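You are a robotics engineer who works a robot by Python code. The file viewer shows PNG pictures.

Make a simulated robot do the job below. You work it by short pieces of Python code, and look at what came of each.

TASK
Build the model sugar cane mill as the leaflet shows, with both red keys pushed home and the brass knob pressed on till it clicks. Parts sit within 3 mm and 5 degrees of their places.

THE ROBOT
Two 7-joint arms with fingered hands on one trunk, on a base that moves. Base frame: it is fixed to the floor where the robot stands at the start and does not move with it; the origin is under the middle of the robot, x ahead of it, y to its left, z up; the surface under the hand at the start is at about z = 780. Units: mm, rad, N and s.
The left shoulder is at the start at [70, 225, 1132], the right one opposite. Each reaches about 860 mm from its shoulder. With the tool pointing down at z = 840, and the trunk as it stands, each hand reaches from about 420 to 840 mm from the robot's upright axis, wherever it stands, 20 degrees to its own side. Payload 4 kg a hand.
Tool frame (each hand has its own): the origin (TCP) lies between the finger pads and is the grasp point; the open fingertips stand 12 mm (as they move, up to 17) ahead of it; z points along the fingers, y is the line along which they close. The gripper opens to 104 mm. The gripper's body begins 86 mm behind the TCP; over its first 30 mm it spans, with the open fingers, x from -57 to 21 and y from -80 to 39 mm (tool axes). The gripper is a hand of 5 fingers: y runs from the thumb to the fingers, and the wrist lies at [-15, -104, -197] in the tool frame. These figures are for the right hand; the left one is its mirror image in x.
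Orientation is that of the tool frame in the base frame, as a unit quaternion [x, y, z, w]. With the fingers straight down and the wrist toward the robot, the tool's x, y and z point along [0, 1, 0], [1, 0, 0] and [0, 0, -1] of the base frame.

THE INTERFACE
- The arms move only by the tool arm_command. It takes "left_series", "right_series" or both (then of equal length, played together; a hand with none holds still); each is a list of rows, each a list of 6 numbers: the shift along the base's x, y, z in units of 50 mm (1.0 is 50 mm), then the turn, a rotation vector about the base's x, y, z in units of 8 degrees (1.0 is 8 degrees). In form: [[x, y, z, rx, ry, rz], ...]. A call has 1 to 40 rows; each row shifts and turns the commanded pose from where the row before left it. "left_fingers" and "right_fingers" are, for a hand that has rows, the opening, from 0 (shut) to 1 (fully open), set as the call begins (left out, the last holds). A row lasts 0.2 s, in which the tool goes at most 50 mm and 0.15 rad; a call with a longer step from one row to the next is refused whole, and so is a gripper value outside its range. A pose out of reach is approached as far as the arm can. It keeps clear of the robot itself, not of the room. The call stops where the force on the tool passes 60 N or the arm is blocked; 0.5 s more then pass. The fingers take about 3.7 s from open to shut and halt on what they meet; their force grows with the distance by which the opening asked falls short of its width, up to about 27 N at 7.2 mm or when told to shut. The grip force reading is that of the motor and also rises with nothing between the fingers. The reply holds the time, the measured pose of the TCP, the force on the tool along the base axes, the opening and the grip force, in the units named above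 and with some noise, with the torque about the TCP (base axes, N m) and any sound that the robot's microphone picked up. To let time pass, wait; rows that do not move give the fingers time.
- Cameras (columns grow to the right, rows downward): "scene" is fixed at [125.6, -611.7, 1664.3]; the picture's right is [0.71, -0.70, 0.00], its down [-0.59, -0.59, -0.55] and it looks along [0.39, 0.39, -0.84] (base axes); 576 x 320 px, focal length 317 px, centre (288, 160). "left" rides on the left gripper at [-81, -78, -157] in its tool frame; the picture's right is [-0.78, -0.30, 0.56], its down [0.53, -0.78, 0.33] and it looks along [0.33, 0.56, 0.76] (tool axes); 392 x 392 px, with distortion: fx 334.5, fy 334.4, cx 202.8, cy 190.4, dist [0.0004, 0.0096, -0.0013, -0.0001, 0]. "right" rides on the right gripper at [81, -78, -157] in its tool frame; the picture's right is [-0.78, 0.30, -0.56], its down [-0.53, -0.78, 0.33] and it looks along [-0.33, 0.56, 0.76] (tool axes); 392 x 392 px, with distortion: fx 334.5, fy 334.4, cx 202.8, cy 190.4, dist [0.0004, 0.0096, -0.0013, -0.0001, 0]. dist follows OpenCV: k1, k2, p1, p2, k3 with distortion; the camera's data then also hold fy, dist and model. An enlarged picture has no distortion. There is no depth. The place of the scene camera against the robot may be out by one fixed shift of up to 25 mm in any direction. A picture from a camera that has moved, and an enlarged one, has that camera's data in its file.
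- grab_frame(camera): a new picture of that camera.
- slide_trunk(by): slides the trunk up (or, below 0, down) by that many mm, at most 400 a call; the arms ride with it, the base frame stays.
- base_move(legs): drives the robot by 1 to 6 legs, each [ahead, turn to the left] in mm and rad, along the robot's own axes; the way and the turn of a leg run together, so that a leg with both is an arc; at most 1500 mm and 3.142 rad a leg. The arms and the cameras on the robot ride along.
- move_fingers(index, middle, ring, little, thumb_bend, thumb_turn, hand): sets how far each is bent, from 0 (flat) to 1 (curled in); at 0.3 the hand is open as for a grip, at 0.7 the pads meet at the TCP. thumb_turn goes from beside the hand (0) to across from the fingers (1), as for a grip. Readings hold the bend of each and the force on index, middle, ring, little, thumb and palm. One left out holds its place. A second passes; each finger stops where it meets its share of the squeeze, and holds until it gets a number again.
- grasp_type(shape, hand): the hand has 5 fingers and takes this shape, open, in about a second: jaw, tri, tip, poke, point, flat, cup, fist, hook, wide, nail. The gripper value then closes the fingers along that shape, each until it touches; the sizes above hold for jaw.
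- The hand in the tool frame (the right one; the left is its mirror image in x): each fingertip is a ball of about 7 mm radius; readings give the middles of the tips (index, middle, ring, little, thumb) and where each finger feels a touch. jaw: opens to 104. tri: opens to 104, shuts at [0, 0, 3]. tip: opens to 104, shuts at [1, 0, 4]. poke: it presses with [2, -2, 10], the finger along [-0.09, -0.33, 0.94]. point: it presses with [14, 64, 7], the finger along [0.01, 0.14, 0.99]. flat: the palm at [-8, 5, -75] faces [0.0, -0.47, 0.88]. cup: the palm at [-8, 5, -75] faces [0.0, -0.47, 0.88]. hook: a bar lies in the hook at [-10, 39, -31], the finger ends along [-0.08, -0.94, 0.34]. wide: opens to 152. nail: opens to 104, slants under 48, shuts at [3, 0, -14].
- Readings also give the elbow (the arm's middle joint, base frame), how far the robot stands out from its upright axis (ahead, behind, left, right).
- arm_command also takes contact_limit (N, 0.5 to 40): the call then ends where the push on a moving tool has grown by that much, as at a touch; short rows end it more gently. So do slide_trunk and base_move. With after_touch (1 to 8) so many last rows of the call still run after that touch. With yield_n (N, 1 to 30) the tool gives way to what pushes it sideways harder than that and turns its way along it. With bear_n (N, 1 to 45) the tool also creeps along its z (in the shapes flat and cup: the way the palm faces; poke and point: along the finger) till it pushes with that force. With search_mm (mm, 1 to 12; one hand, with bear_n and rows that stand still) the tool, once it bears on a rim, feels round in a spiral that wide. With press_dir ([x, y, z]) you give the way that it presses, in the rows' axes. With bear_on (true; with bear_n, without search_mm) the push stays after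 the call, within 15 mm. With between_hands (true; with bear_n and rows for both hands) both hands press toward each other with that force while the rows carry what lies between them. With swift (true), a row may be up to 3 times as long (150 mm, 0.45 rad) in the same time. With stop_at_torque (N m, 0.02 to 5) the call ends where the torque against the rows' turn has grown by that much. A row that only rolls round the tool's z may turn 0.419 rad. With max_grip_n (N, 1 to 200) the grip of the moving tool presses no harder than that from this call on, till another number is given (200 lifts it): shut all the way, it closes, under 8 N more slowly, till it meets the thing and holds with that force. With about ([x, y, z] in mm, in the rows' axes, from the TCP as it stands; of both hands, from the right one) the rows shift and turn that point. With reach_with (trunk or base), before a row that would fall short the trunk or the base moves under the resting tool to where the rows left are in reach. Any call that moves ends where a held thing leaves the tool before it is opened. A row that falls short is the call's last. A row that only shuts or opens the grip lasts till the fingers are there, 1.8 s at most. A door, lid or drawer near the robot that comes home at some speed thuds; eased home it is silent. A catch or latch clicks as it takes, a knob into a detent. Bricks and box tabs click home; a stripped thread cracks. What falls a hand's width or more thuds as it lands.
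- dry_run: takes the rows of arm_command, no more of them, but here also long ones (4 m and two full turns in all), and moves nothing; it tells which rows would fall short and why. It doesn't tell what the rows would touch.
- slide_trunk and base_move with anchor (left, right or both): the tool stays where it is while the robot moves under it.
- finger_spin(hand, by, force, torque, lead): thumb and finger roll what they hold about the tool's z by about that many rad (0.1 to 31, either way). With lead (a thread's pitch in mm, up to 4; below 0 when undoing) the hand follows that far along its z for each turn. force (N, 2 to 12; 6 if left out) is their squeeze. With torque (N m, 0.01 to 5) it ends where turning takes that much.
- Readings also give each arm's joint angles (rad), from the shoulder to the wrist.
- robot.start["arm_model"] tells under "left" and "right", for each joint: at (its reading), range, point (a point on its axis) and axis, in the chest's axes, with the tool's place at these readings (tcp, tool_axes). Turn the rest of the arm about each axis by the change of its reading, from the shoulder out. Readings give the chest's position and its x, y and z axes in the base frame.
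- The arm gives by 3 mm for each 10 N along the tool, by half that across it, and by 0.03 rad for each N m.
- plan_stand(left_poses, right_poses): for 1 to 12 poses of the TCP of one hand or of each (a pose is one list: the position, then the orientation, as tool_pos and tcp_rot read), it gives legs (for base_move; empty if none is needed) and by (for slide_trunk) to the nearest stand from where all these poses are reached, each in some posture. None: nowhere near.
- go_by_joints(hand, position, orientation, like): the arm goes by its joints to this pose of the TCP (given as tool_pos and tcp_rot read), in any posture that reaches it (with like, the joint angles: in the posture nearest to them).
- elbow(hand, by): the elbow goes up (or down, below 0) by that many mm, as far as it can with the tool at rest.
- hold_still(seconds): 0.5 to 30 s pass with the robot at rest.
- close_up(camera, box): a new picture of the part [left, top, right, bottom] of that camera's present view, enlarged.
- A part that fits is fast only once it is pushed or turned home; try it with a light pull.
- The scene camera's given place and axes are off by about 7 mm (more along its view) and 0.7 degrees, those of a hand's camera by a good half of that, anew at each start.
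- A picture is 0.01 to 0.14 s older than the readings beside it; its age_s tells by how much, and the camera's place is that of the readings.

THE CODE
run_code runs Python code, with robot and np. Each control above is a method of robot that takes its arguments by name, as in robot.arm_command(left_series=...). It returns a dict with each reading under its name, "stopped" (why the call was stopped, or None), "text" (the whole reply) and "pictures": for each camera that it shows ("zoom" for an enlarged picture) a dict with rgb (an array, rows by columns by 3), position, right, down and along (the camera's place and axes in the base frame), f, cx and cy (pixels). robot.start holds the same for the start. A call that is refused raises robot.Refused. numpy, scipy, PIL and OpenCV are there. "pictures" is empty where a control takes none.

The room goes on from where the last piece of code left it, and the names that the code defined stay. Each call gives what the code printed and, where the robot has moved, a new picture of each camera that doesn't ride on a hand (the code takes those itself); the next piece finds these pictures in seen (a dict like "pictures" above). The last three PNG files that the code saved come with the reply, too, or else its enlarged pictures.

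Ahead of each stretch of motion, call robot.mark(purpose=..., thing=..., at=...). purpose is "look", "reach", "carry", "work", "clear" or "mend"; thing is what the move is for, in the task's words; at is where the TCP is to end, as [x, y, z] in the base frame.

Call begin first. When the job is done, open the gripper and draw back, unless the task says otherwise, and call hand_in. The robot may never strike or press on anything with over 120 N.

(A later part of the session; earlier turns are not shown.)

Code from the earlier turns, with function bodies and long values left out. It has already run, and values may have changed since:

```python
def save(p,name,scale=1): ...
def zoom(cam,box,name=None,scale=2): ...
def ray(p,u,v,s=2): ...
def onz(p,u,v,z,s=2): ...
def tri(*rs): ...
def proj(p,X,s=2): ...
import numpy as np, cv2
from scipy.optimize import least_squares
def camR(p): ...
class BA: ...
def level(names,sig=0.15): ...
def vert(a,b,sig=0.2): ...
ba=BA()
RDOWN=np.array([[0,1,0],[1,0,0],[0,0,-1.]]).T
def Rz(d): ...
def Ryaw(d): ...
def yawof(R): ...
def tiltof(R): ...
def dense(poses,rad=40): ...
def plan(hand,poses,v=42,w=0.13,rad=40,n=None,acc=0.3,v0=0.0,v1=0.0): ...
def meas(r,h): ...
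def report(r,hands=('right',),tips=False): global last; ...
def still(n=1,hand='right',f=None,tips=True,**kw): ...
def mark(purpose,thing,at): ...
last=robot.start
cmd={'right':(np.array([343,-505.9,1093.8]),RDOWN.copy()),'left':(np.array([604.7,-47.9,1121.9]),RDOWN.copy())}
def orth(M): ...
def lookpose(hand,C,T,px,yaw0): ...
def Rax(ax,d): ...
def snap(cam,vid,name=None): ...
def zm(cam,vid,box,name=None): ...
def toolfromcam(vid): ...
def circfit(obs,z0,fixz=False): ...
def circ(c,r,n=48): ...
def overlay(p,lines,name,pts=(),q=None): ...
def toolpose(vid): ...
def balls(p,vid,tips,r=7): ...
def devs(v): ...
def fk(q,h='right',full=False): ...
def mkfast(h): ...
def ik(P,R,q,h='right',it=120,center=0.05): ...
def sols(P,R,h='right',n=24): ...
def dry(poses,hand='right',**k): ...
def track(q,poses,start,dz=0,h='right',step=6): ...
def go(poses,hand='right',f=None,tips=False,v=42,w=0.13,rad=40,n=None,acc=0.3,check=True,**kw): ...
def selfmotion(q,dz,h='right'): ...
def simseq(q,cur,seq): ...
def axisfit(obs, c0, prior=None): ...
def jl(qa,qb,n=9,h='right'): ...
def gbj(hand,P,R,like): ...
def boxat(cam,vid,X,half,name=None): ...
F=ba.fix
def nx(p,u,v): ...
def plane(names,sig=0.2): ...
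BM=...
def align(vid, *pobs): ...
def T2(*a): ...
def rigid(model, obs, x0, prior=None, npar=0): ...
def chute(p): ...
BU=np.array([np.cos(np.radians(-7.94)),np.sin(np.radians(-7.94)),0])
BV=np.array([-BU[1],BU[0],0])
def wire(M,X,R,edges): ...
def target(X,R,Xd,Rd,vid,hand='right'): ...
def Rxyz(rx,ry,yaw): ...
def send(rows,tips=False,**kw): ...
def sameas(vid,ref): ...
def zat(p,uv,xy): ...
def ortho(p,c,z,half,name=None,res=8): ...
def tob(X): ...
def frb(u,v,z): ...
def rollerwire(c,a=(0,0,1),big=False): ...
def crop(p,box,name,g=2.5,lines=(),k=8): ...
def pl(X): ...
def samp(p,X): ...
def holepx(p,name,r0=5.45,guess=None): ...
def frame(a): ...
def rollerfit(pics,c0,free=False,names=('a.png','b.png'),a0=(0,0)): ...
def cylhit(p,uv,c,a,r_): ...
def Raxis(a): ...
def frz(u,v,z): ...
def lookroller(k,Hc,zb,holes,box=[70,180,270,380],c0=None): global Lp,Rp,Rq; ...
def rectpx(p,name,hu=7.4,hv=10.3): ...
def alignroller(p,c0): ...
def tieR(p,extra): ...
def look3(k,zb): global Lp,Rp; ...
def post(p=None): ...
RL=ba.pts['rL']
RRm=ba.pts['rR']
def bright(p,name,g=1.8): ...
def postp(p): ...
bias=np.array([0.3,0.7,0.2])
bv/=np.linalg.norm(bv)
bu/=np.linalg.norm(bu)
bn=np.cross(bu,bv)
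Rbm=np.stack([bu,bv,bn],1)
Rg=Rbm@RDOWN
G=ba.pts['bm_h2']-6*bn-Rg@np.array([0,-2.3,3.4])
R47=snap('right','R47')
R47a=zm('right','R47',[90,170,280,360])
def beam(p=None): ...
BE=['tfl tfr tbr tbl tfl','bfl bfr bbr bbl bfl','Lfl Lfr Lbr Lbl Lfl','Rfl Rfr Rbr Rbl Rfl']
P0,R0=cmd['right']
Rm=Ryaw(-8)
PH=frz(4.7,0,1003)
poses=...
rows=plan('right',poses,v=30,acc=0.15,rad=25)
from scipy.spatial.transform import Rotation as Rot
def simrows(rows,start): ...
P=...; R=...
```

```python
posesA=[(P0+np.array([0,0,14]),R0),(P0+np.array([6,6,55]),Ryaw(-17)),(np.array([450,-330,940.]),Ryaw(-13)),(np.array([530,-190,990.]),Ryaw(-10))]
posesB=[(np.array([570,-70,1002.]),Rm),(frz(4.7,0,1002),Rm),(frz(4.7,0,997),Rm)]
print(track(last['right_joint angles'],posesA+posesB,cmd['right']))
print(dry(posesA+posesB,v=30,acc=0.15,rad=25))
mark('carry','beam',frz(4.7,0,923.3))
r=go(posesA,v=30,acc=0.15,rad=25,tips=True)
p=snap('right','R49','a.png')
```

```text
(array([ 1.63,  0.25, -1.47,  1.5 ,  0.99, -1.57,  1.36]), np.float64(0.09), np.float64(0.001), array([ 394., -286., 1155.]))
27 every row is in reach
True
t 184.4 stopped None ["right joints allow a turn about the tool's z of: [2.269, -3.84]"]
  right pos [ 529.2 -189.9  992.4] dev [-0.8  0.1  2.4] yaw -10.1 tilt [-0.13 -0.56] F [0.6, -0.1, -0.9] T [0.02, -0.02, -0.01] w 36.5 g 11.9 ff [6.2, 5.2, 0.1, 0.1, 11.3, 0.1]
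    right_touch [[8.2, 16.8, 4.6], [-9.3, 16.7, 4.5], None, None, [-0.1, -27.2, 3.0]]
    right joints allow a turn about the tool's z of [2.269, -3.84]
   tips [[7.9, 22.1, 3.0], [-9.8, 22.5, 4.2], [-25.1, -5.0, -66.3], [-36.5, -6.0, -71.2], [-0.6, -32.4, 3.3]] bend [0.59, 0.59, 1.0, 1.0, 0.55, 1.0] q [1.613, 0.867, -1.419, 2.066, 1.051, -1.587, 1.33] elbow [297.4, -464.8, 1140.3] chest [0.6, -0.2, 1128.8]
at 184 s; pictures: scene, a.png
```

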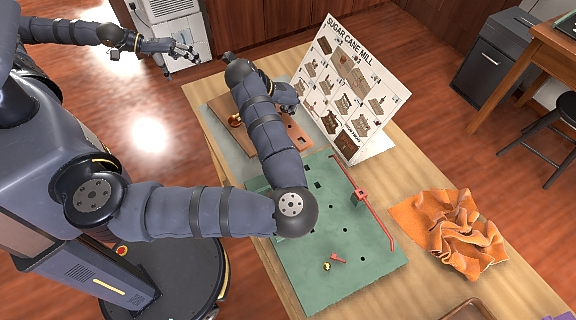

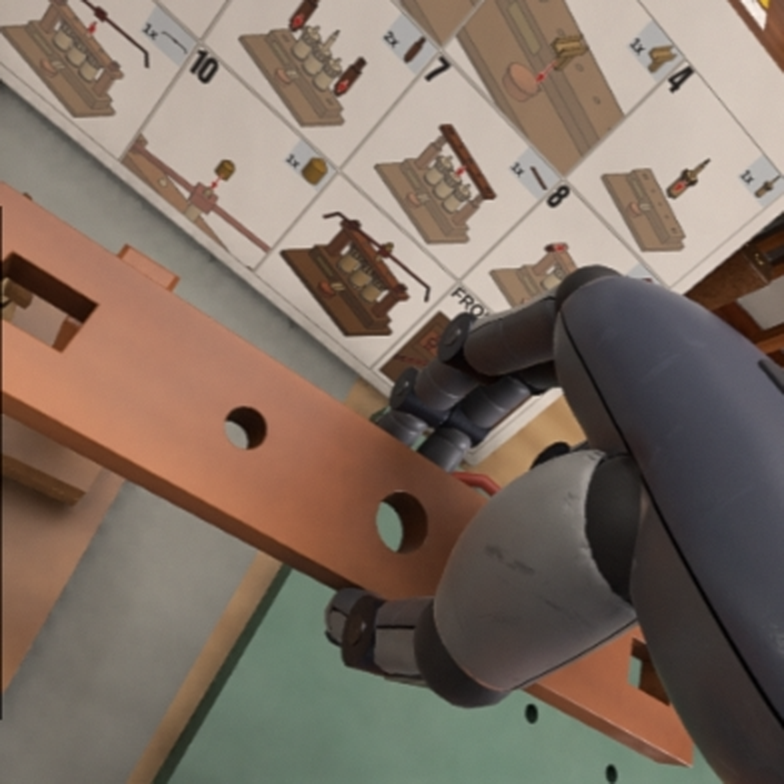

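```python
r=go(posesB,v=30,acc=0.15,rad=25,tips=True)
pR=snap('right','R50','a.png')
pL=snap('left','L50','b.png')
import inspect
print(beam(), BE)
```

```text
t 187.7 stopped None ["right joints allow a turn about the tool's z of: [1.396, -2.269]"]
  right pos [612.1   1.7 997.9] dev [1.05 0.08 0.9 ] yaw -8.4 tilt [-0.19 -0.31] F [0.0, -0.3, -1.2] T [0.02, -0.01, 0.02] w 36.4 g 12.0 ff [6.0, 5.2, 0.0, 0.0, 11.3, 0.0]
    right_touch [[8.2, 16.9, 4.4], [-9.3, 18.0, 3.9], None, None, [0.3, -25.9, 2.1]]
    right joints allow a turn about the tool's z of [1.396, -2.269]
   tips [[7.9, 22.1, 3.0], [-9.8, 22.5, 4.2], [-25.1, -5.0, -66.3], [-36.5, -6.0, -71.2], [-0.6, -32.4, 3.3]] bend [0.59, 0.59, 1.0, 1.0, 0.55, 1.0] q [1.646, 0.236, -1.463, 1.491, 0.998, -1.585, 1.36] elbow [393.0, -284.7, 1153.3] chest [-0.5, -0.2, 1127.9]
{'tbl': [21.8, 132, 0], 'bbl': [21.8, 132, -12], 'Lbl': [7.8, 118.6, 0], 'Rbl': [7.8, -97.4, 0], 'tbr': [21.8, -132, 0], 'bbr': [21.8, -132, -12], 'Lbr': [7.8, 97.4, 0], 'Rbr': [7.8, -118.6, 0], 'tfl': [-21.8, 132, 0], 'bfl': [-21.8, 132, -12], 'Lfl': [-7.8, 118.6, 0], 'Rfl': [-7.8, -97.4, 0], 'tfr': [-21.8, -132, 0], 'bfr': [-21.8, -132, -12], 'Lfr': [-7.8, 97.4, 0], 'Rfr': [-7.8, -118.6, 0], 'h1': [0, 52, 0], 'h2': [0, 0, 0], 'h3': [0, -52, 0]} ['tfl tfr tbr tbl tfl', 'bfl bfr bbr bbl bfl', 'Lfl Lfr Lbr Lbl Lfl', 'Rfl Rfr Rbr Rbl Rfl']
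at 188 s; pictures: scene, a.png, b.png
```

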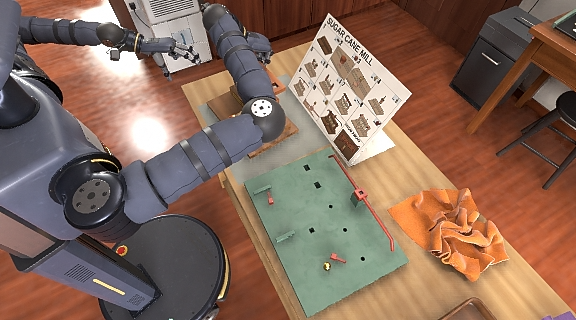

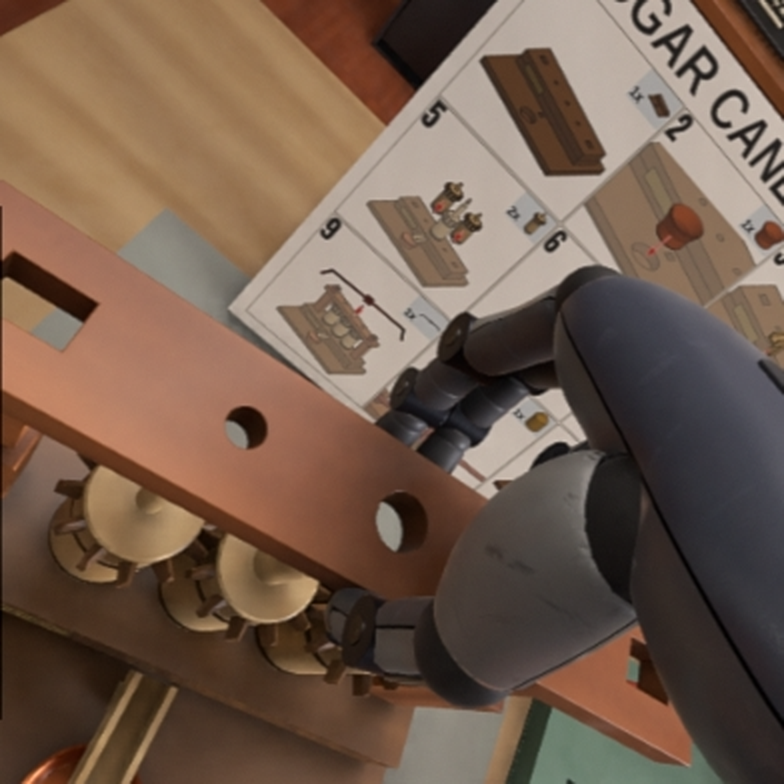

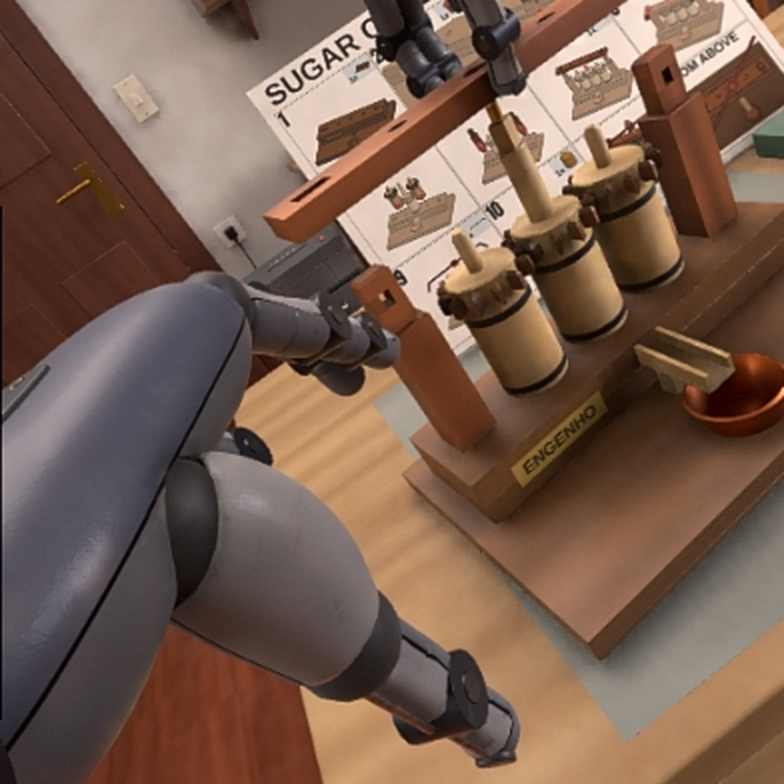

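```python
print({k:np.round(v,1).tolist() for k,v in ba.pts.items() if k.startswith(('blk','pl','lab','tip','h','lf','leaf'))})
print(list(ba.pts.keys()))
sameas('L50','L42')
Pt,Rt=toolpose('R50'); print(Pt,Rt, devs('R50'), devs('L50'))
Xb=Pt+Rt@np.array([0,-4.7,-2.5]); Rb=Rt@RDOWN.T
pts=[ba.pts[k] for k in ba.pts if k.startswith(('blk','pl_','lab','tip'))]
overlay(pR,wire(beam(),Xb,Rb,BE),'a.png',pts=pts+[Xb+Rb@np.array(beam()[k]) for k in ['h1','h2']])
z1=zm('left','L50',[250,0,650,400],'b.png')
overlay(z1,wire(beam(),Xb,Rb,BE),'c.png',pts=pts+[Xb+Rb@np.array(beam()[k]) for k in ['h1','h2']])
```

```text
{'h1': [613.7, 53.7, 828.8], 'h2': [606.4, 2.3, 828.8], 'h3': [599.1, -49.2, 828.8], 'blk_bl': [664.7, 129.9, 828.7], 'pl_bl': [691.3, 141.3, 794.8], 'leaf_bl': [779.1, 29.9, 781.5], 'hub_a': [593.1, -464.5, 853.5], 'hub_b': [584.3, -490.7, 853.5], 'leafknob': [701.8, -323.9, 828.1], 'blk_fl': [585.8, 140.8, 828.7], 'blk_fr': [548.2, -125.7, 828.7], 'blk_br': [627.1, -136.7, 828.7], 'pl_fl': [493.0, 169.7, 794.8], 'pl_fr': [451.6, -127.5, 794.8], 'lab_br': [572.2, 47.4, 804.2], 'lab_tl': [582.3, 116.4, 819.5], 'hub_c': [556.8, -481.8, 853.4], 'hub_d': [566.0, -456.0, 853.5], 'lab_tr': [572.5, 47.4, 819.8], 'pl_br': [649.3, -155.1, 794.8], 'lab_bl': [579.6, 118.0, 806.5], 'tipC': [606.2, 2.3, 981.6], 'tipL': [613.5, 53.6, 936.3], 'tipR': [599.6, -48.7, 935.8]}
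['h1', 'h2', 'h3', 'rR_bl', 'rR_br', 'rR_fl', 'sq', 'blk_bl', 'pl_bl', 'leaf_bl', 'knob', 'r3tip', 'mat_br', 'bm_h3', 'k1tip', 'r1tip', 'hub_a', 'hub_b', 'mat_bl', 'p1top', 'p2top', 'p1s_fr', 'p1b_fr', 'p1s_br', 'p1b_br', 'p2s_fr', 'p2b_fr', 'p2s_br', 'p2s_fl', 'p2b_fl', 'leafknob', 'rR_fr', 'blk_fl', 'blk_fr', 'blk_br', 'pl_fl', 'pl_fr', 'rL_bl', 'rL_br', 'rL_fl', 'rL_fr', 'lab_br', 'lab_tl', 'sq_bl', 'sq_fl', 'sq_br', 'sq_fr', 'p1s_fl', 'p1b_fl', 'r2tip', 'hub_c', 'hub_d', 'ch_bl', 'ch_br', 'mat_fl', 'k2_a', 'k2_b', 'k2_c', 'k2_d', 'k2_e', 'k2_f', 'k2tip', 'bm_lb', 'rail_a', 'rail_b', 'ch_fl', 'ch_fr', 'bm_h2', 'k1_a', 'k1_b', 'k1_c', 'k1_d', 'bm_rb', 'bm_rf', 'bmR_a', 'bmR_b', 'bmR_c', 'bmR_d', 'mat_fr', 'gm_fr', 'lab_tr', 'p1key', 'p2key', 'p2b_br', 'pl_br', 'lab_bl', 'bm_lf', 'bmL_a', 'bmL_b', 'bmL_c', 'bmL_d', 'bm_h1', 'rL', 'rR', 'tipC', 'tipL', 'cLo', 'cHi', 'mL_bl', 'mL_br', 'mL_fl', 'mL_fr', 'mR_bl', 'mR_br', 'mR_fl', 'mR_fr', 'tipR']
R50 cam-cmd [-0.22  0.64 -0.65] [-4.82  4.46 -7.95] meas-cmd [1.05 0.08 0.9 ] [-5.45  3.22 -7.62]
L50 cam-cmd [ 0.93 -3.3  -3.08] [-1.74  1.58 -2.66] meas-cmd [ 0.43 -0.59 -2.68] [-2.14  2.28  1.45]
[610.84   2.26 996.35] [[ 0.15  0.99 -0.  ]
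 [ 0.99 -0.15 -0.  ]
 [-0.01 -0.   -1.  ]] None None
Traceback (most recent call last):
  File "code109", line 8, in <module>
    z1=zm('left','L50',[250,0,650,400],'b.png')
  File "code11", line 21, in zm
    p=zoom(cam,box,name);ba.view(vid,cam,p)
  File "code2", line 3, in zoom
    r=robot.close_up(camera=cam,box=[int(b) for b in box])
Refused: 650 is not a number from 0 to 392
at 188 s; pictures: a.png
```

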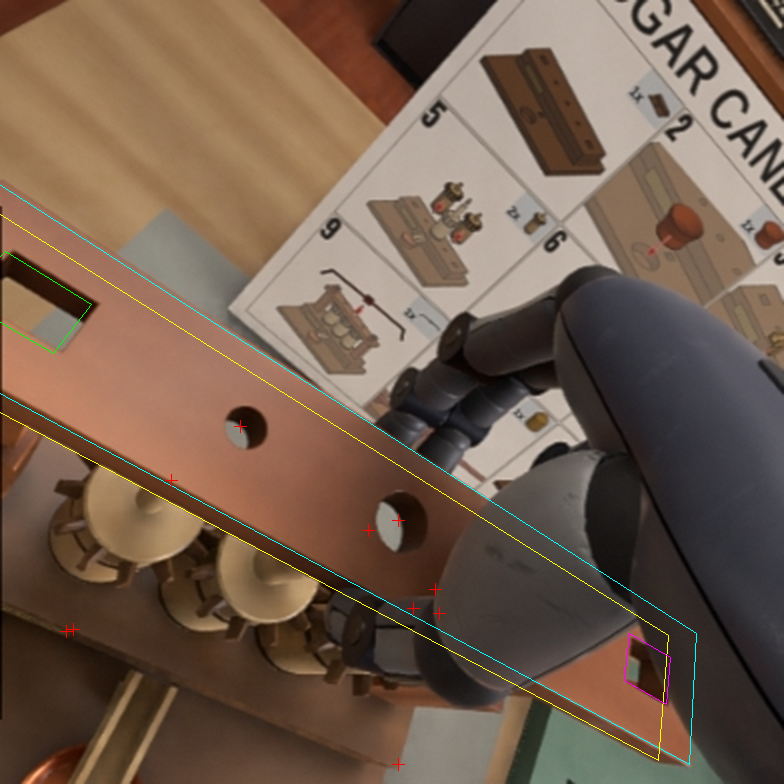

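```python
z1=zm('left','L50',[125,70,225,170],'a.png')
z2=zm('left','L50',[200,0,350,150],'b.png')
z3=zm('left','L50',[190,180,350,340],'c.png')
ref=[ba.pts[k] for k in ba.pts if k.startswith(('blk','pl_','lab','tip'))]
overlay(z1,wire(beam(),Xb,Rb,BE),'a.png',pts=ref)
overlay(z2,wire(beam(),Xb,Rb,BE),'b.png',pts=ref+[Xb+Rb@np.array(beam()[k]) for k in ['h1','h2']])
overlay(z3,[],'c.png',pts=ref)
```

```text
at 188 s; pictures: a.png, b.png, c.png
```

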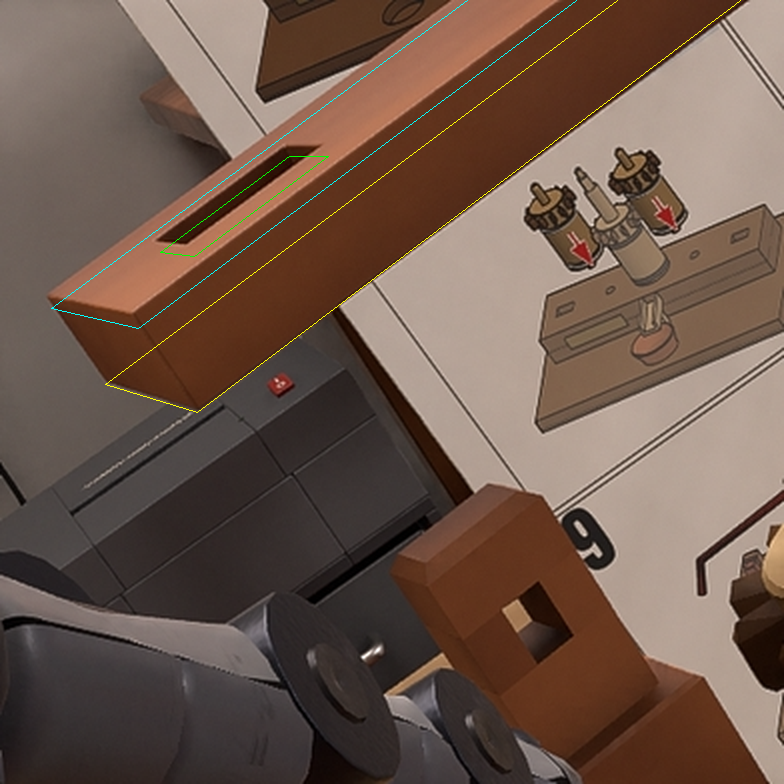

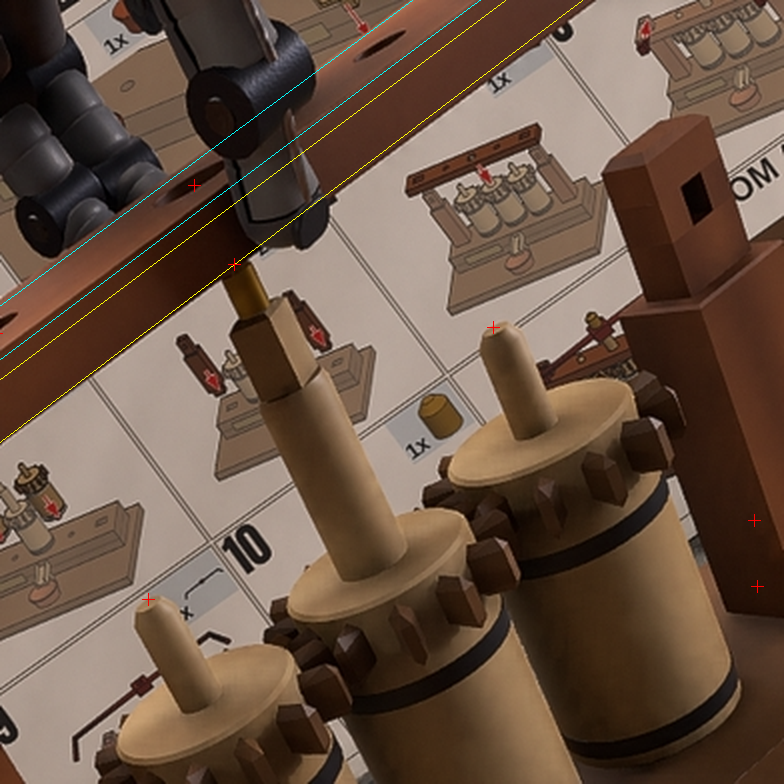

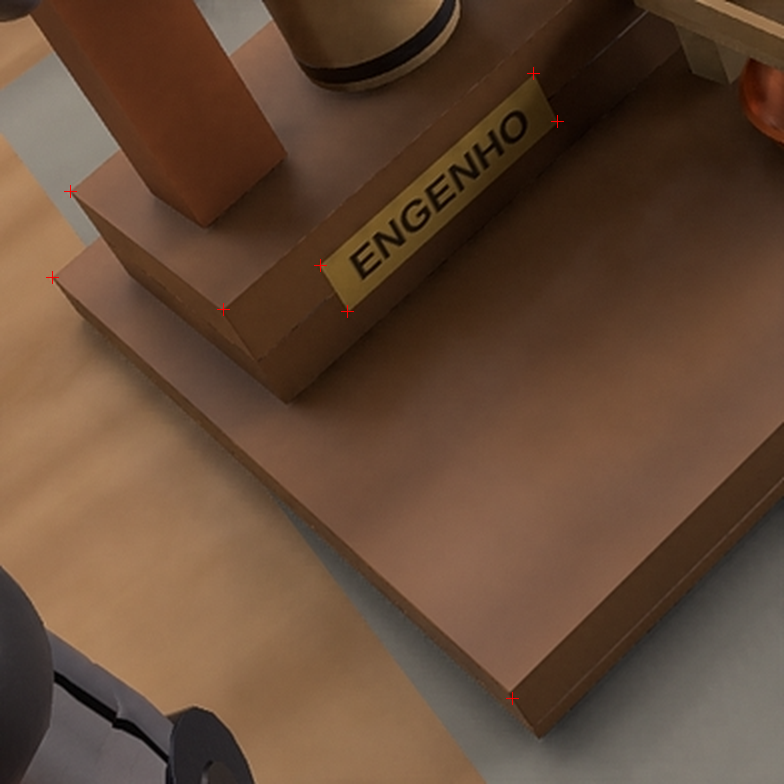

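```python
zr1=zm('right','R50',[0,110,150,260],'a.png')
zr2=zm('right','R50',[280,290,380,390],'b.png')
zr3=zm('right','R50',[0,190,202,392],'c.png')
bright(zr3,'c.png',1.4)
```

```text
at 188 s; pictures: a.png, b.png, c.png
```

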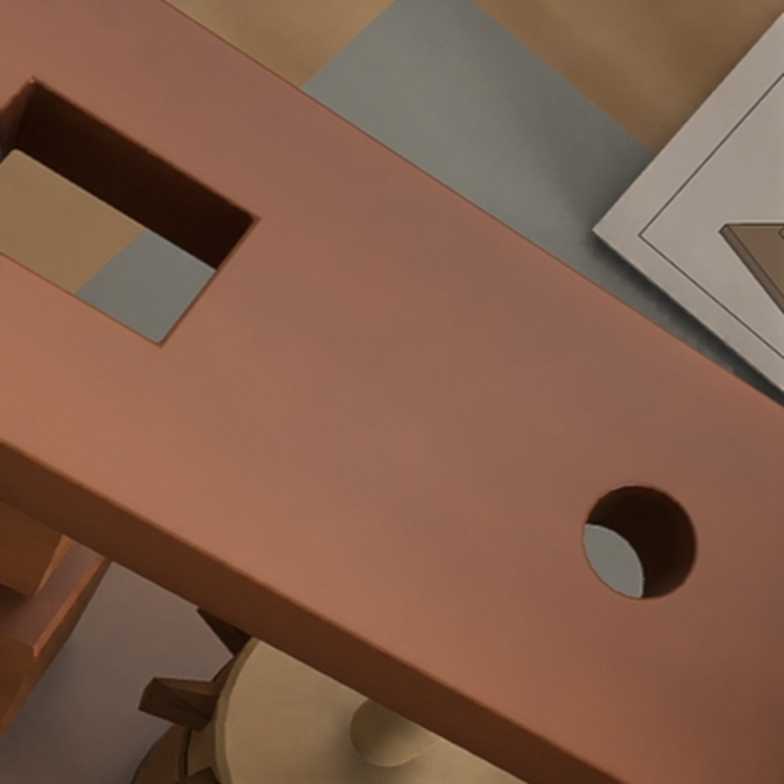

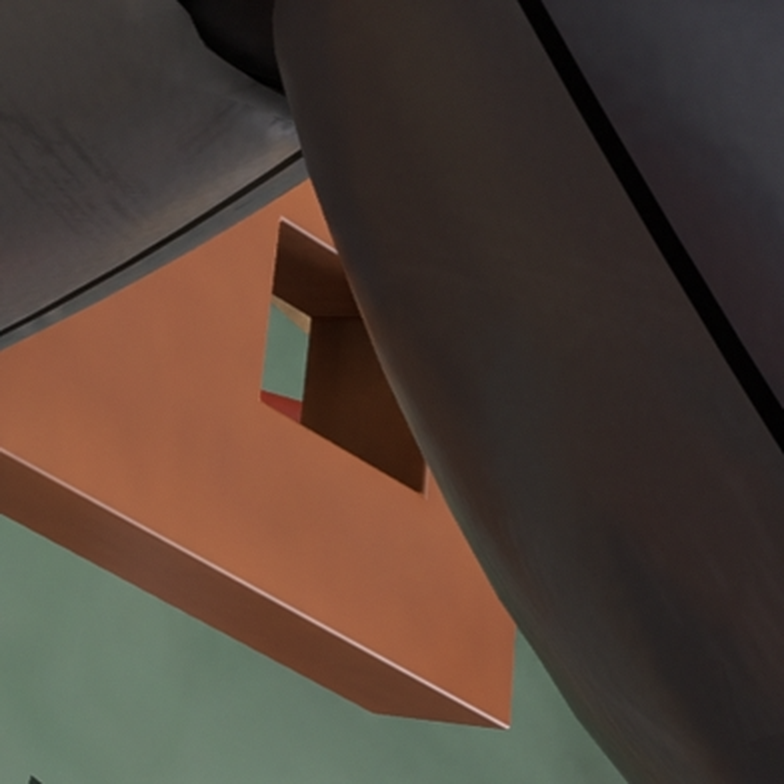

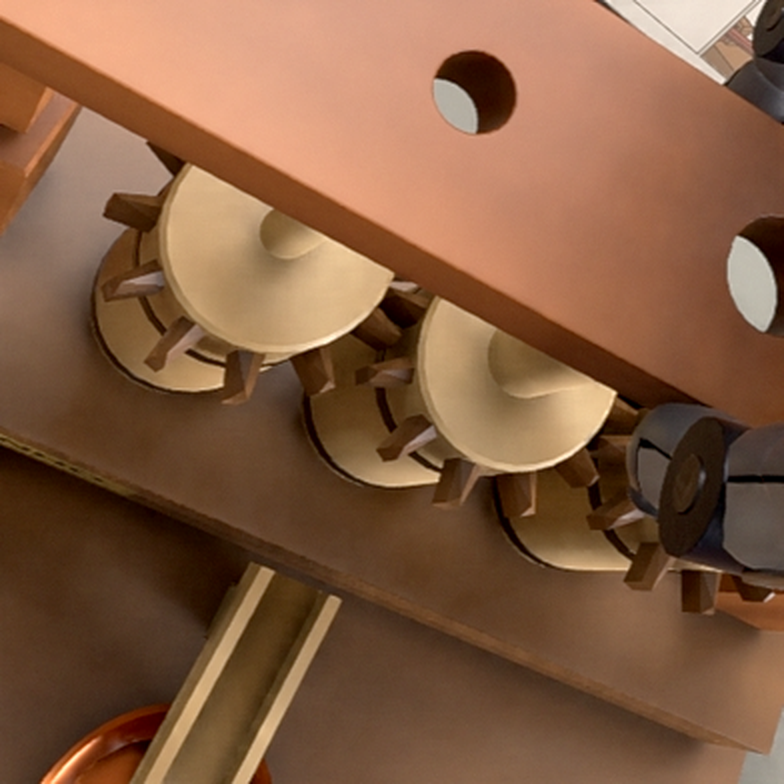

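```python
def beam2(p):
    th,mu,mv,hw,hl=p
    M={'h1':[0,52,0],'h2':[0,0,0],'h3':[0,-52,0]}
    for a,su in (('b',1),('f',-1)):
        for b,sv in (('l',1),('r',-1)):
            M['t'+a+b]=[su*hw,sv*hl,0];M['b'+a+b]=[su*hw,sv*hl,-th]
            M['L'+a+b]=[su*mu,108+sv*mv,0];M['R'+a+b]=[su*mu,-108+sv*mv,0]
            M['Lu'+a+b]=[su*mu,108+sv*mv,-th];M['Ru'+a+b]=[su*mu,-108+sv*mv,-th]
    return M
align('L50',(z3,{'blk_bl':(69,192),'pl_bl':(51,277),'blk_fl':(224,309),'lab_tl':(322,265),'lab_tr':(534,74),'lab_br':(558,122)}),(z2,{'tipL':(154,603),'tipR':(499,328)}))
align('R50',(zr3,{'blk_fr':(771,752)}))
obsR=[(zr1,{'Lbl':(34,79),'Lbr':(259,218),'Lfr':(161,345),'h1':(639.5,541.5),'Lubl':(16,150),('tfl','tfr'):[(2,440),(600,764)],('tbl','tbr'):[(170,3),(780,403)],('bfl','bfr'):[(110,561),(520,780)]}),
      (zr2,{'Rbl':(280,217),'Rfl':(260,402),'Rfr':(425,495),'tfr':(510,727),'bfr':(373,713),'Rubr':(311,318),('tfl','tfr'):[(2,451)]}),
      (pR,{'h2':(402,521)})]
obsL=[(z1,{'tbl':(48,298),'tfl':(135,316),'bfl':(200,412),'bbl':(106,384),'Lbl':(157,240),'Lfl':(186,244),'Lbr':(287,146),'Lfr':(322,147),('bfl','bfr'):[(745,2)]}),
      (z2,{'h3':(381,44),('bfl','bfr'):[(585,2),(3,441)]})]
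pr=lambda x:(x[6:]-np.array([14,7.8,10.8,22,132]))/np.array([1,.3,.3,.3,.5])
Xb,Rb,bp=rigid(beam2,obsR+obsL,list(Xb)+[0,0,-8,14,7.8,10.8,22,132],pr)
print(tob(Xb)); devs('R50')
for k in ['tipC','tipL','tipR']: print(k,tob(ba.pts[k]))
overlay(z1,wire(beam2(bp),Xb,Rb,BE),'a.png',pts=ref)
overlay(z2,wire(beam2(bp),Xb,Rb,BE),'b.png',pts=ref)
```

```text
L50 dv [ 1.54  1.28 -0.46 -1.44  3.91  3.06] px res [ 2.3  -1.24  1.82 -0.41  0.24  0.44 -1.    1.07  0.34  1.07  0.31  0.32 -2.4  -2.59 -1.13  1.61]
R50 dv [ 0.59  0.25 -0.17  0.75 -1.21  0.82] px res [-0.07 -0.21]
pos [607.14   2.26 999.25] rx,ry,yaw [ 0.22  0.41 -8.68] par [ 13.58   7.71  10.64  21.85 132.35] 
   sd [0.06 0.09 0.09 0.05 0.22 0.03 0.13 0.07 0.07 0.07 0.14] max res px 10.2
[  0.74   0.09 170.49]
R50 cam-cmd [-0.22  0.64 -0.65] [-4.82  4.46 -7.95] meas-cmd [1.05 0.08 0.9 ] [-5.45  3.22 -7.62]
tipC [ -0.18   0.06 152.81]
tipL [ -0.06  51.85 107.52]
tipR [  0.35 -51.36 107.03]
at 188 s; pictures: a.png, b.png
```

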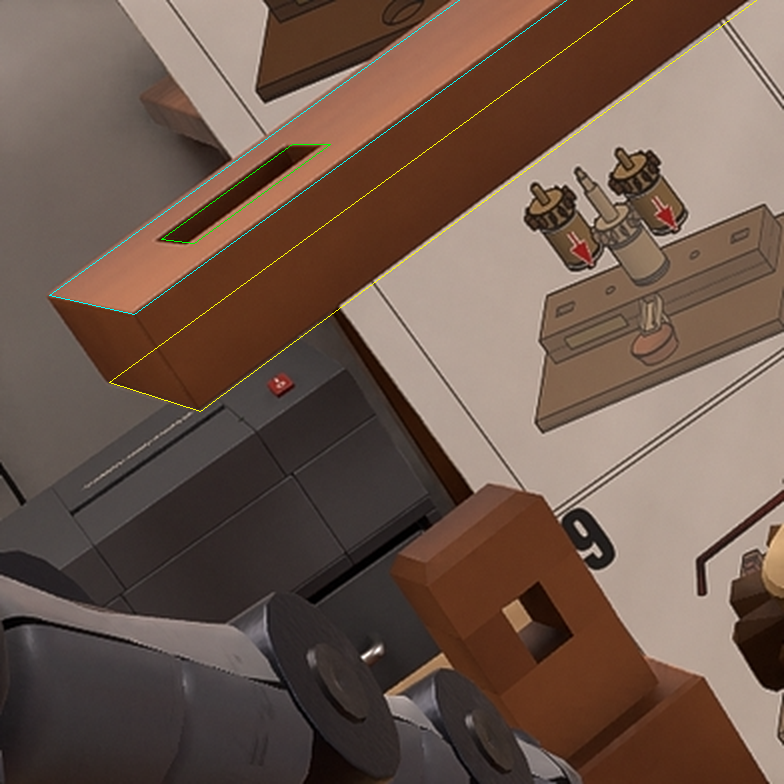

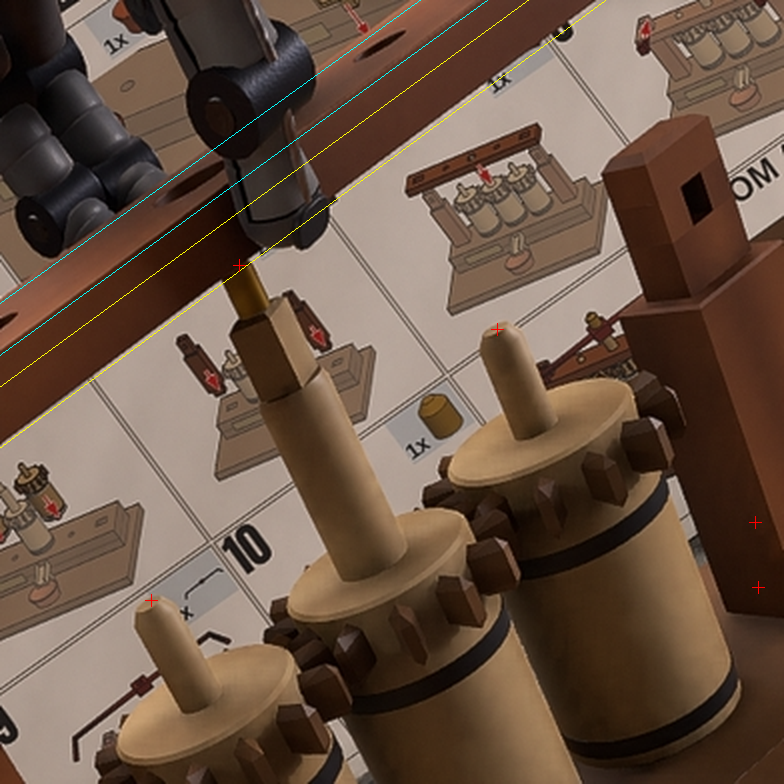

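```python
def joint(model,obs,refobs,vids,x0,prior=None):
    n=len(x0)
    def res(x):
        out=[]
        for i,v in enumerate(vids):
            d=x[n+6*i:n+6*i+6]; ba.dv[v]=d; out+=list(d/np.array([1,1,1,3,3,3]))
        M=model(x[6:n]);R=Rxyz(*x[3:6])
        for p,k in obs:
            q=F(p)
            for nm,uv in k.items():
                if isinstance(nm,tuple):
                    a,b=[proj(q,x[:3]+R@np.array(M[m],float)) for m in nm];d=(b-a)/np.linalg.norm(b-a)
                    out+=[((np.array(w)-a)@[d[1],-d[0]])/1.5 for w in uv]
                else:out+=list((proj(q,x[:3]+R@np.array(M[nm],float))-uv)/1.5)
        for p,k in refobs:
            q=F(p)
            for nm,uv in k.items(): out+=list((proj(q,ba.pts[nm])-uv)/1.5)
        if prior: out+=list(prior(x[:n]))
        return np.array(out)
    s=least_squares(res,np.r_[np.array(x0,float),np.zeros(6*len(vids))],loss='soft_l1',f_scale=1.5);x=s.x;res(x)
    sd=np.sqrt(np.diag(np.linalg.pinv(s.jac.T@s.jac)))
    print('pos',x[:3],'mill',tob(x[:3]),'rx,ry,yaw',x[3:6],'par',x[6:n],'\n  sd',sd[:n],'max res %.1f'%(np.abs(s.fun).max()*1.5),'dv',x[n:])
    return x[:3],Rxyz(*x[3:6]),x[6:n]
refo=[(z3,{'blk_bl':(69,192),'pl_bl':(51,277),'blk_fl':(224,309),'lab_tl':(322,265),'lab_tr':(534,74),'lab_br':(558,122)}),(z2,{'tipL':(154,603),'tipR':(499,328)}),(zr3,{'blk_fr':(771,752)})]
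Xb,Rb,bp=joint(beam2,obsR+obsL,refo,['R50','L50'],list(Xb)+[0,0,-8,14,7.8,10.8,22,132],pr)
tg=target(Xb,Rb,frz(0,0,965.5),Rz(-8),'R50'); print(tg, tg[0]-cmd['right'][0], yawof(tg[1]))
```

```text
pos [607.25   2.75 999.95] mill [  0.77   0.6  171.19] rx,ry,yaw [ 0.06  0.61 -8.6 ] par [ 13.69   7.72  10.67  21.94 131.72] 
  sd [0.46 0.41 0.33 0.11 0.21 0.16 0.11 0.06 0.05 0.07 0.14] max res 4.4 dv [ 0.57  1.13  0.74 -0.72 -0.4   2.65  1.34  0.98 -0.32  0.96  3.07  2.49]
(array([610.23,   1.17, 962.59]), array([[ 0.13,  0.99,  0.01],
       [ 0.99, -0.13, -0.  ],
       [ 0.  ,  0.01, -1.  ]])) [ -0.83  -0.44 -34.41] -7.402136016702136
at 188 s; pictures: none, as the robot has not moved
```

```python
r=go([(tg[0]+np.array([0,0,24]),tg[1]),tg],v=4.5,acc=0.2,rad=5,contact_limit=5,tips=True)
pR=snap('right','R51','a.png')
pL=snap('left','L51','b.png')
sameas('L51','L50')
```

```text
t 190.4 stopped None ["right joints allow a turn about the tool's z of: [1.571, -2.269]"]
  right pos [611.6   1.6 964.8] dev [1.37 0.43 2.21] yaw -7.4 tilt [ 0.55 -0.28] F [-0.3, -0.8, -1.7] T [0.0, 0.0, 0.01] w 36.5 g 12.3 ff [5.6, 6.1, 0.1, 0.1, 11.7, 0.0]
    right_touch [[8.6, 15.9, 3.8], [-7.7, 16.6, 3.4], None, None, [-1.0, -27.1, 3.0]]
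    right joints allow a turn about the tool's z of [1.571, -2.269]
   tips [[9.3, 21.4, 4.4], [-7.8, 21.5, 4.1], [-25.1, -5.0, -66.3], [-36.5, -6.0, -71.2], [-0.9, -32.0, 3.6]] bend [0.59, 0.59, 1.0, 1.0, 0.55, 1.0] q [1.587, 0.253, -1.492, 1.529, 0.935, -1.541, 1.386] elbow [394.7, -286.8, 1135.8] chest [-0.5, -0.1, 1127.9]
at 190 s; pictures: scene, a.png, b.png
```

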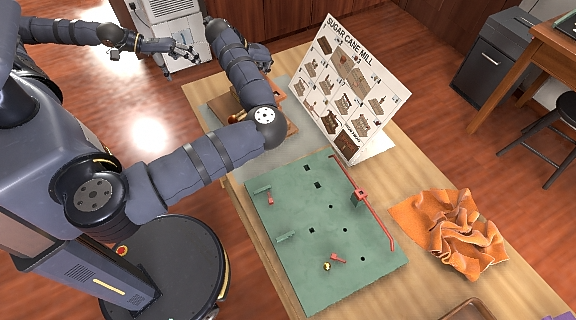

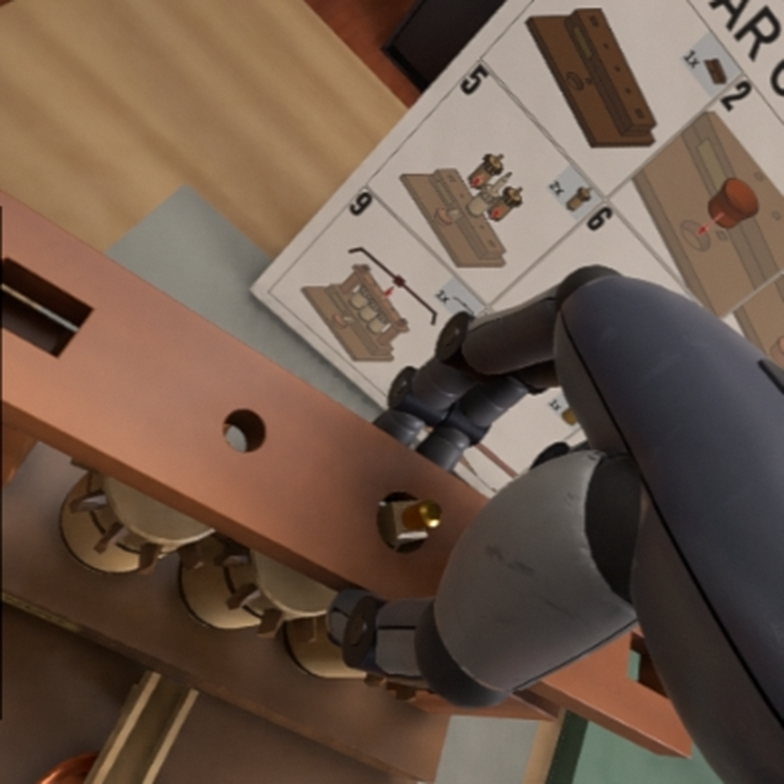

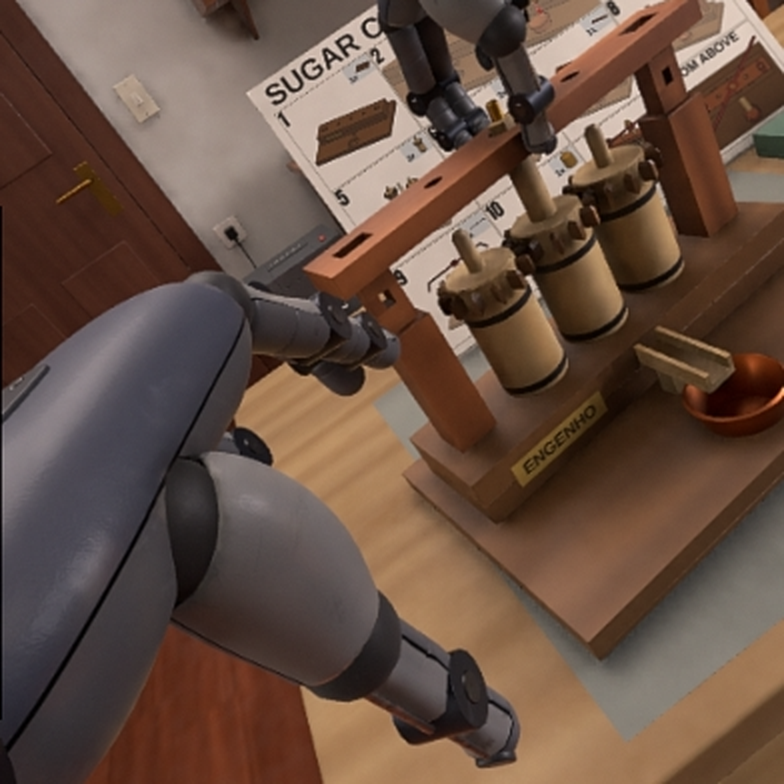

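```python
z1=zm('left','L51',[140,90,240,190],'a.png')
z2=zm('left','L51',[260,0,370,110],'b.png')
zr1=zm('right','R51',[0,110,150,260],'c.png')
zr2=zm('right','R51',[200,270,360,392])
```

```text
at 190 s; pictures: a.png, b.png, c.png
```

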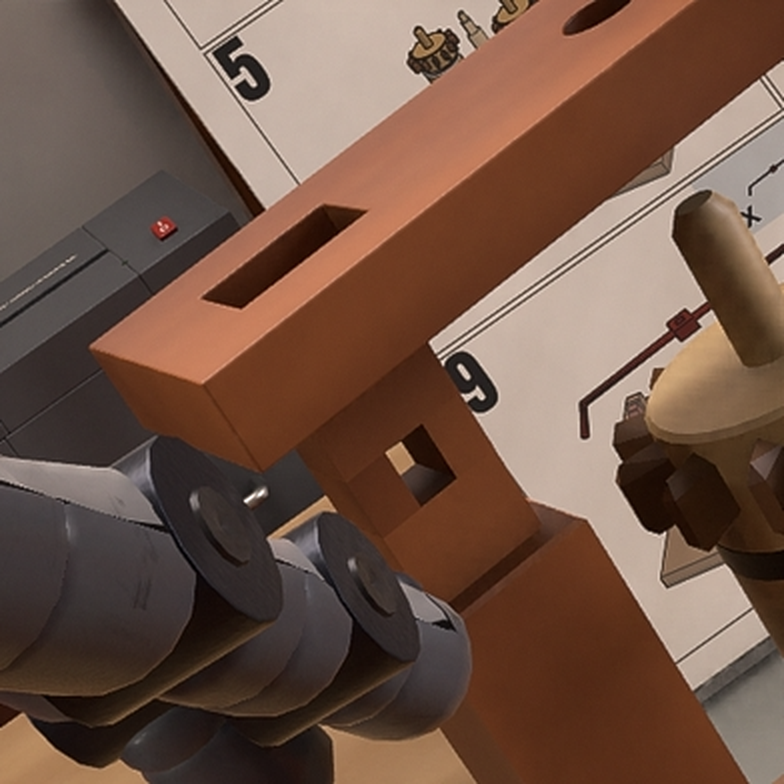

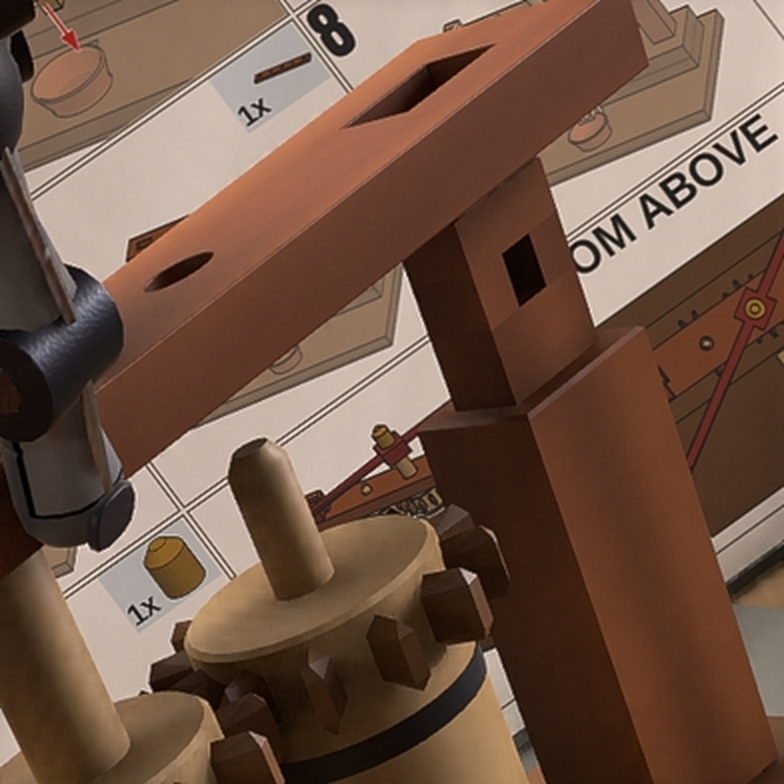

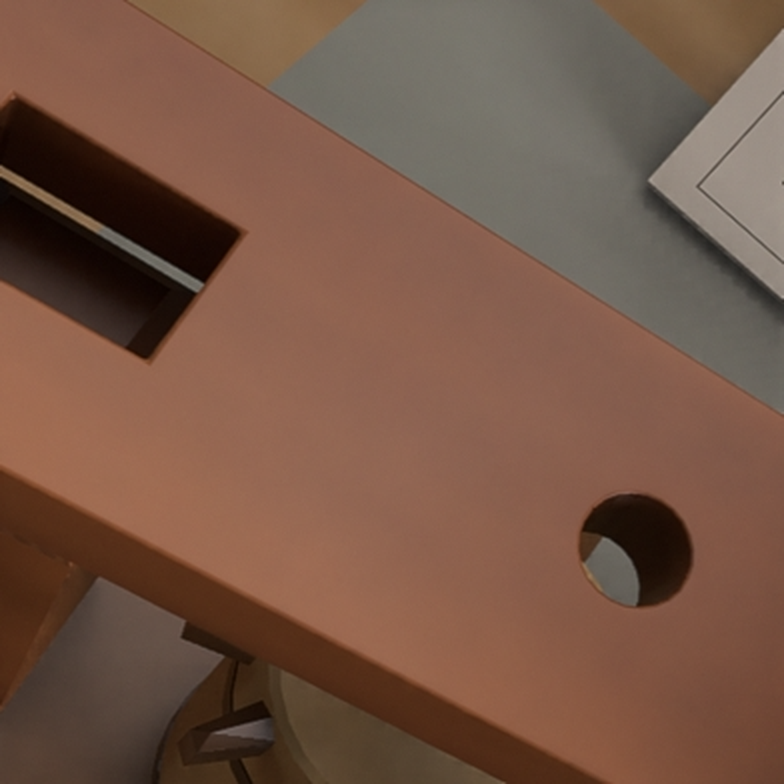

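```python
obsR=[(zr1,{'Lbl':(14,93),'Lbr':(247,232),'Lfr':(149,363),'h1':(635.5,550),('tfl','tfr'):[(2,464),(600,772)],('tbl','tbr'):[(130,3),(780,414)],('bfl','bfr'):[(98,577),(520,782)]}),
      (pR,{'tfr':(691,757),'Rbl':(634,629),'Rfl':(628,676)})]
obsL=[(z1,{'tbl':(90,347),'tfl':(205,385),'bfl':(262,473),'Lbl':(202,298),'Lfl':(241,308),'Lbr':(323,204),'Lfr':(368,210),('bfl','bfr'):[(780,62)]}),
      (z2,{'h3':(179,271),'Rbl':(345,126),'Rfl':(408,111),'Rbr':(428,62),'Rfr':(496,44),'bfr':(648,62),'tbr':(420,42),('bfl','bfr'):[(130,478)]})]
refo=[(z1,{'tipL':(693,201)}),(z2,{'tipR':(251,447)}),(pR,{'blk_fr':(436,782),'tipC':(432,514)}),(pL,{'blk_bl':(408.2,438.4),'blk_fl':(471.4,486.1),'lab_tr':(598,390.2),'lab_tl':(511.4,468.2)})]
pr2=lambda x:(x[6:]-bp)/0.05
Xb,Rb,_=joint(beam2,obsR+obsL,refo,['R51','L51'],list(frz(0,0,966))+[0,0,-8]+list(bp),pr2)
print(RL,RRm)
print(post())
```

```text
pos [607.17   1.1  965.77] mill [  0.92  -1.05 137.01] rx,ry,yaw [ 0.24 -0.01 -6.47] par [ 13.69   7.71  10.67  21.84 131.72] 
  sd [0.45 0.34 0.3  0.12 0.27 0.14 0.05 0.04 0.04 0.08 0.05] max res 5.0 dv [ 1.02 -0.69  1.28  0.75 -0.55 -1.18  0.51  0.37 -0.47  1.68  1.8   3.78]
[621.51 108.96 828.81] [ 591.24 -104.61  828.77]
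{'bbl': [13, 14, 0], 'sbl': [13, 14, 84], 'tbl': [7, 10, 117], 'ubl': [7, 10, 85], 'mbl': [7, 10, -13], 'nbl': [7, 10, 0], 'bbr': [13, -14, 0], 'sbr': [13, -14, 84], 'tbr': [7, -10, 117], 'ubr': [7, -10, 85], 'mbr': [7, -10, -13], 'nbr': [7, -10, 0], 'bfl': [-13, 14, 0], 'sfl': [-13, 14, 84], 'tfl': [-7, 10, 117], 'ufl': [-7, 10, 85], 'mfl': [-7, 10, -13], 'nfl': [-7, 10, 0], 'bfr': [-13, -14, 0], 'sfr': [-13, -14, 84], 'tfr': [-7, -10, 117], 'ufr': [-7, -10, 85], 'mfr': [-7, -10, -13], 'nfr': [-7, -10, 0], 'key': [-7, 0, 104]}
at 190 s; pictures: none, as the robot has not moved
```

```python
P,R=cmd['right']
Rn=Rz(-1.5)@R
Pn=P-0.5*BU+0.5*BV
r=go([(Pn+np.array([0,0,-1.5]),Rn),(Pn+np.array([0,0,-10]),Rn)],v=2.5,w=0.012,acc=0.3,rad=1,contact_limit=5,tips=True)
pR=snap('right','R52','a.png')
pL=snap('left','L52','b.png')
sameas('L52','L50')
```

```text
t 192.5 stopped None ["right joints allow a turn about the tool's z of: [1.396, -2.443]"]
  right pos [611.    3.8 953.5] dev [1.2  2.06 0.91] yaw -8.8 tilt [ 0.55 -0.29] F [1.0, -0.4, -1.9] T [0.01, -0.01, -0.01] w 34.9 g 11.8 ff [5.7, 5.8, 0.1, 0.0, 11.6, 0.0]
    right_touch [[8.7, 16.9, 4.0], [-7.9, 17.5, 3.8], None, None, [-0.1, -26.3, 2.5]]
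    right joints allow a turn about the tool's z of [1.396, -2.443]
   tips [[9.3, 21.4, 4.4], [-7.8, 21.5, 4.1], [-25.1, -5.0, -66.3], [-36.5, -6.0, -71.2], [-0.1, -31.6, 3.6]] bend [0.59, 0.59, 1.0, 1.0, 0.52, 1.0] q [1.571, 0.243, -1.501, 1.522, 0.918, -1.546, 1.415] elbow [395.7, -287.6, 1129.8] chest [-0.5, -0.2, 1127.9]
at 193 s; pictures: scene, a.png, b.png
```

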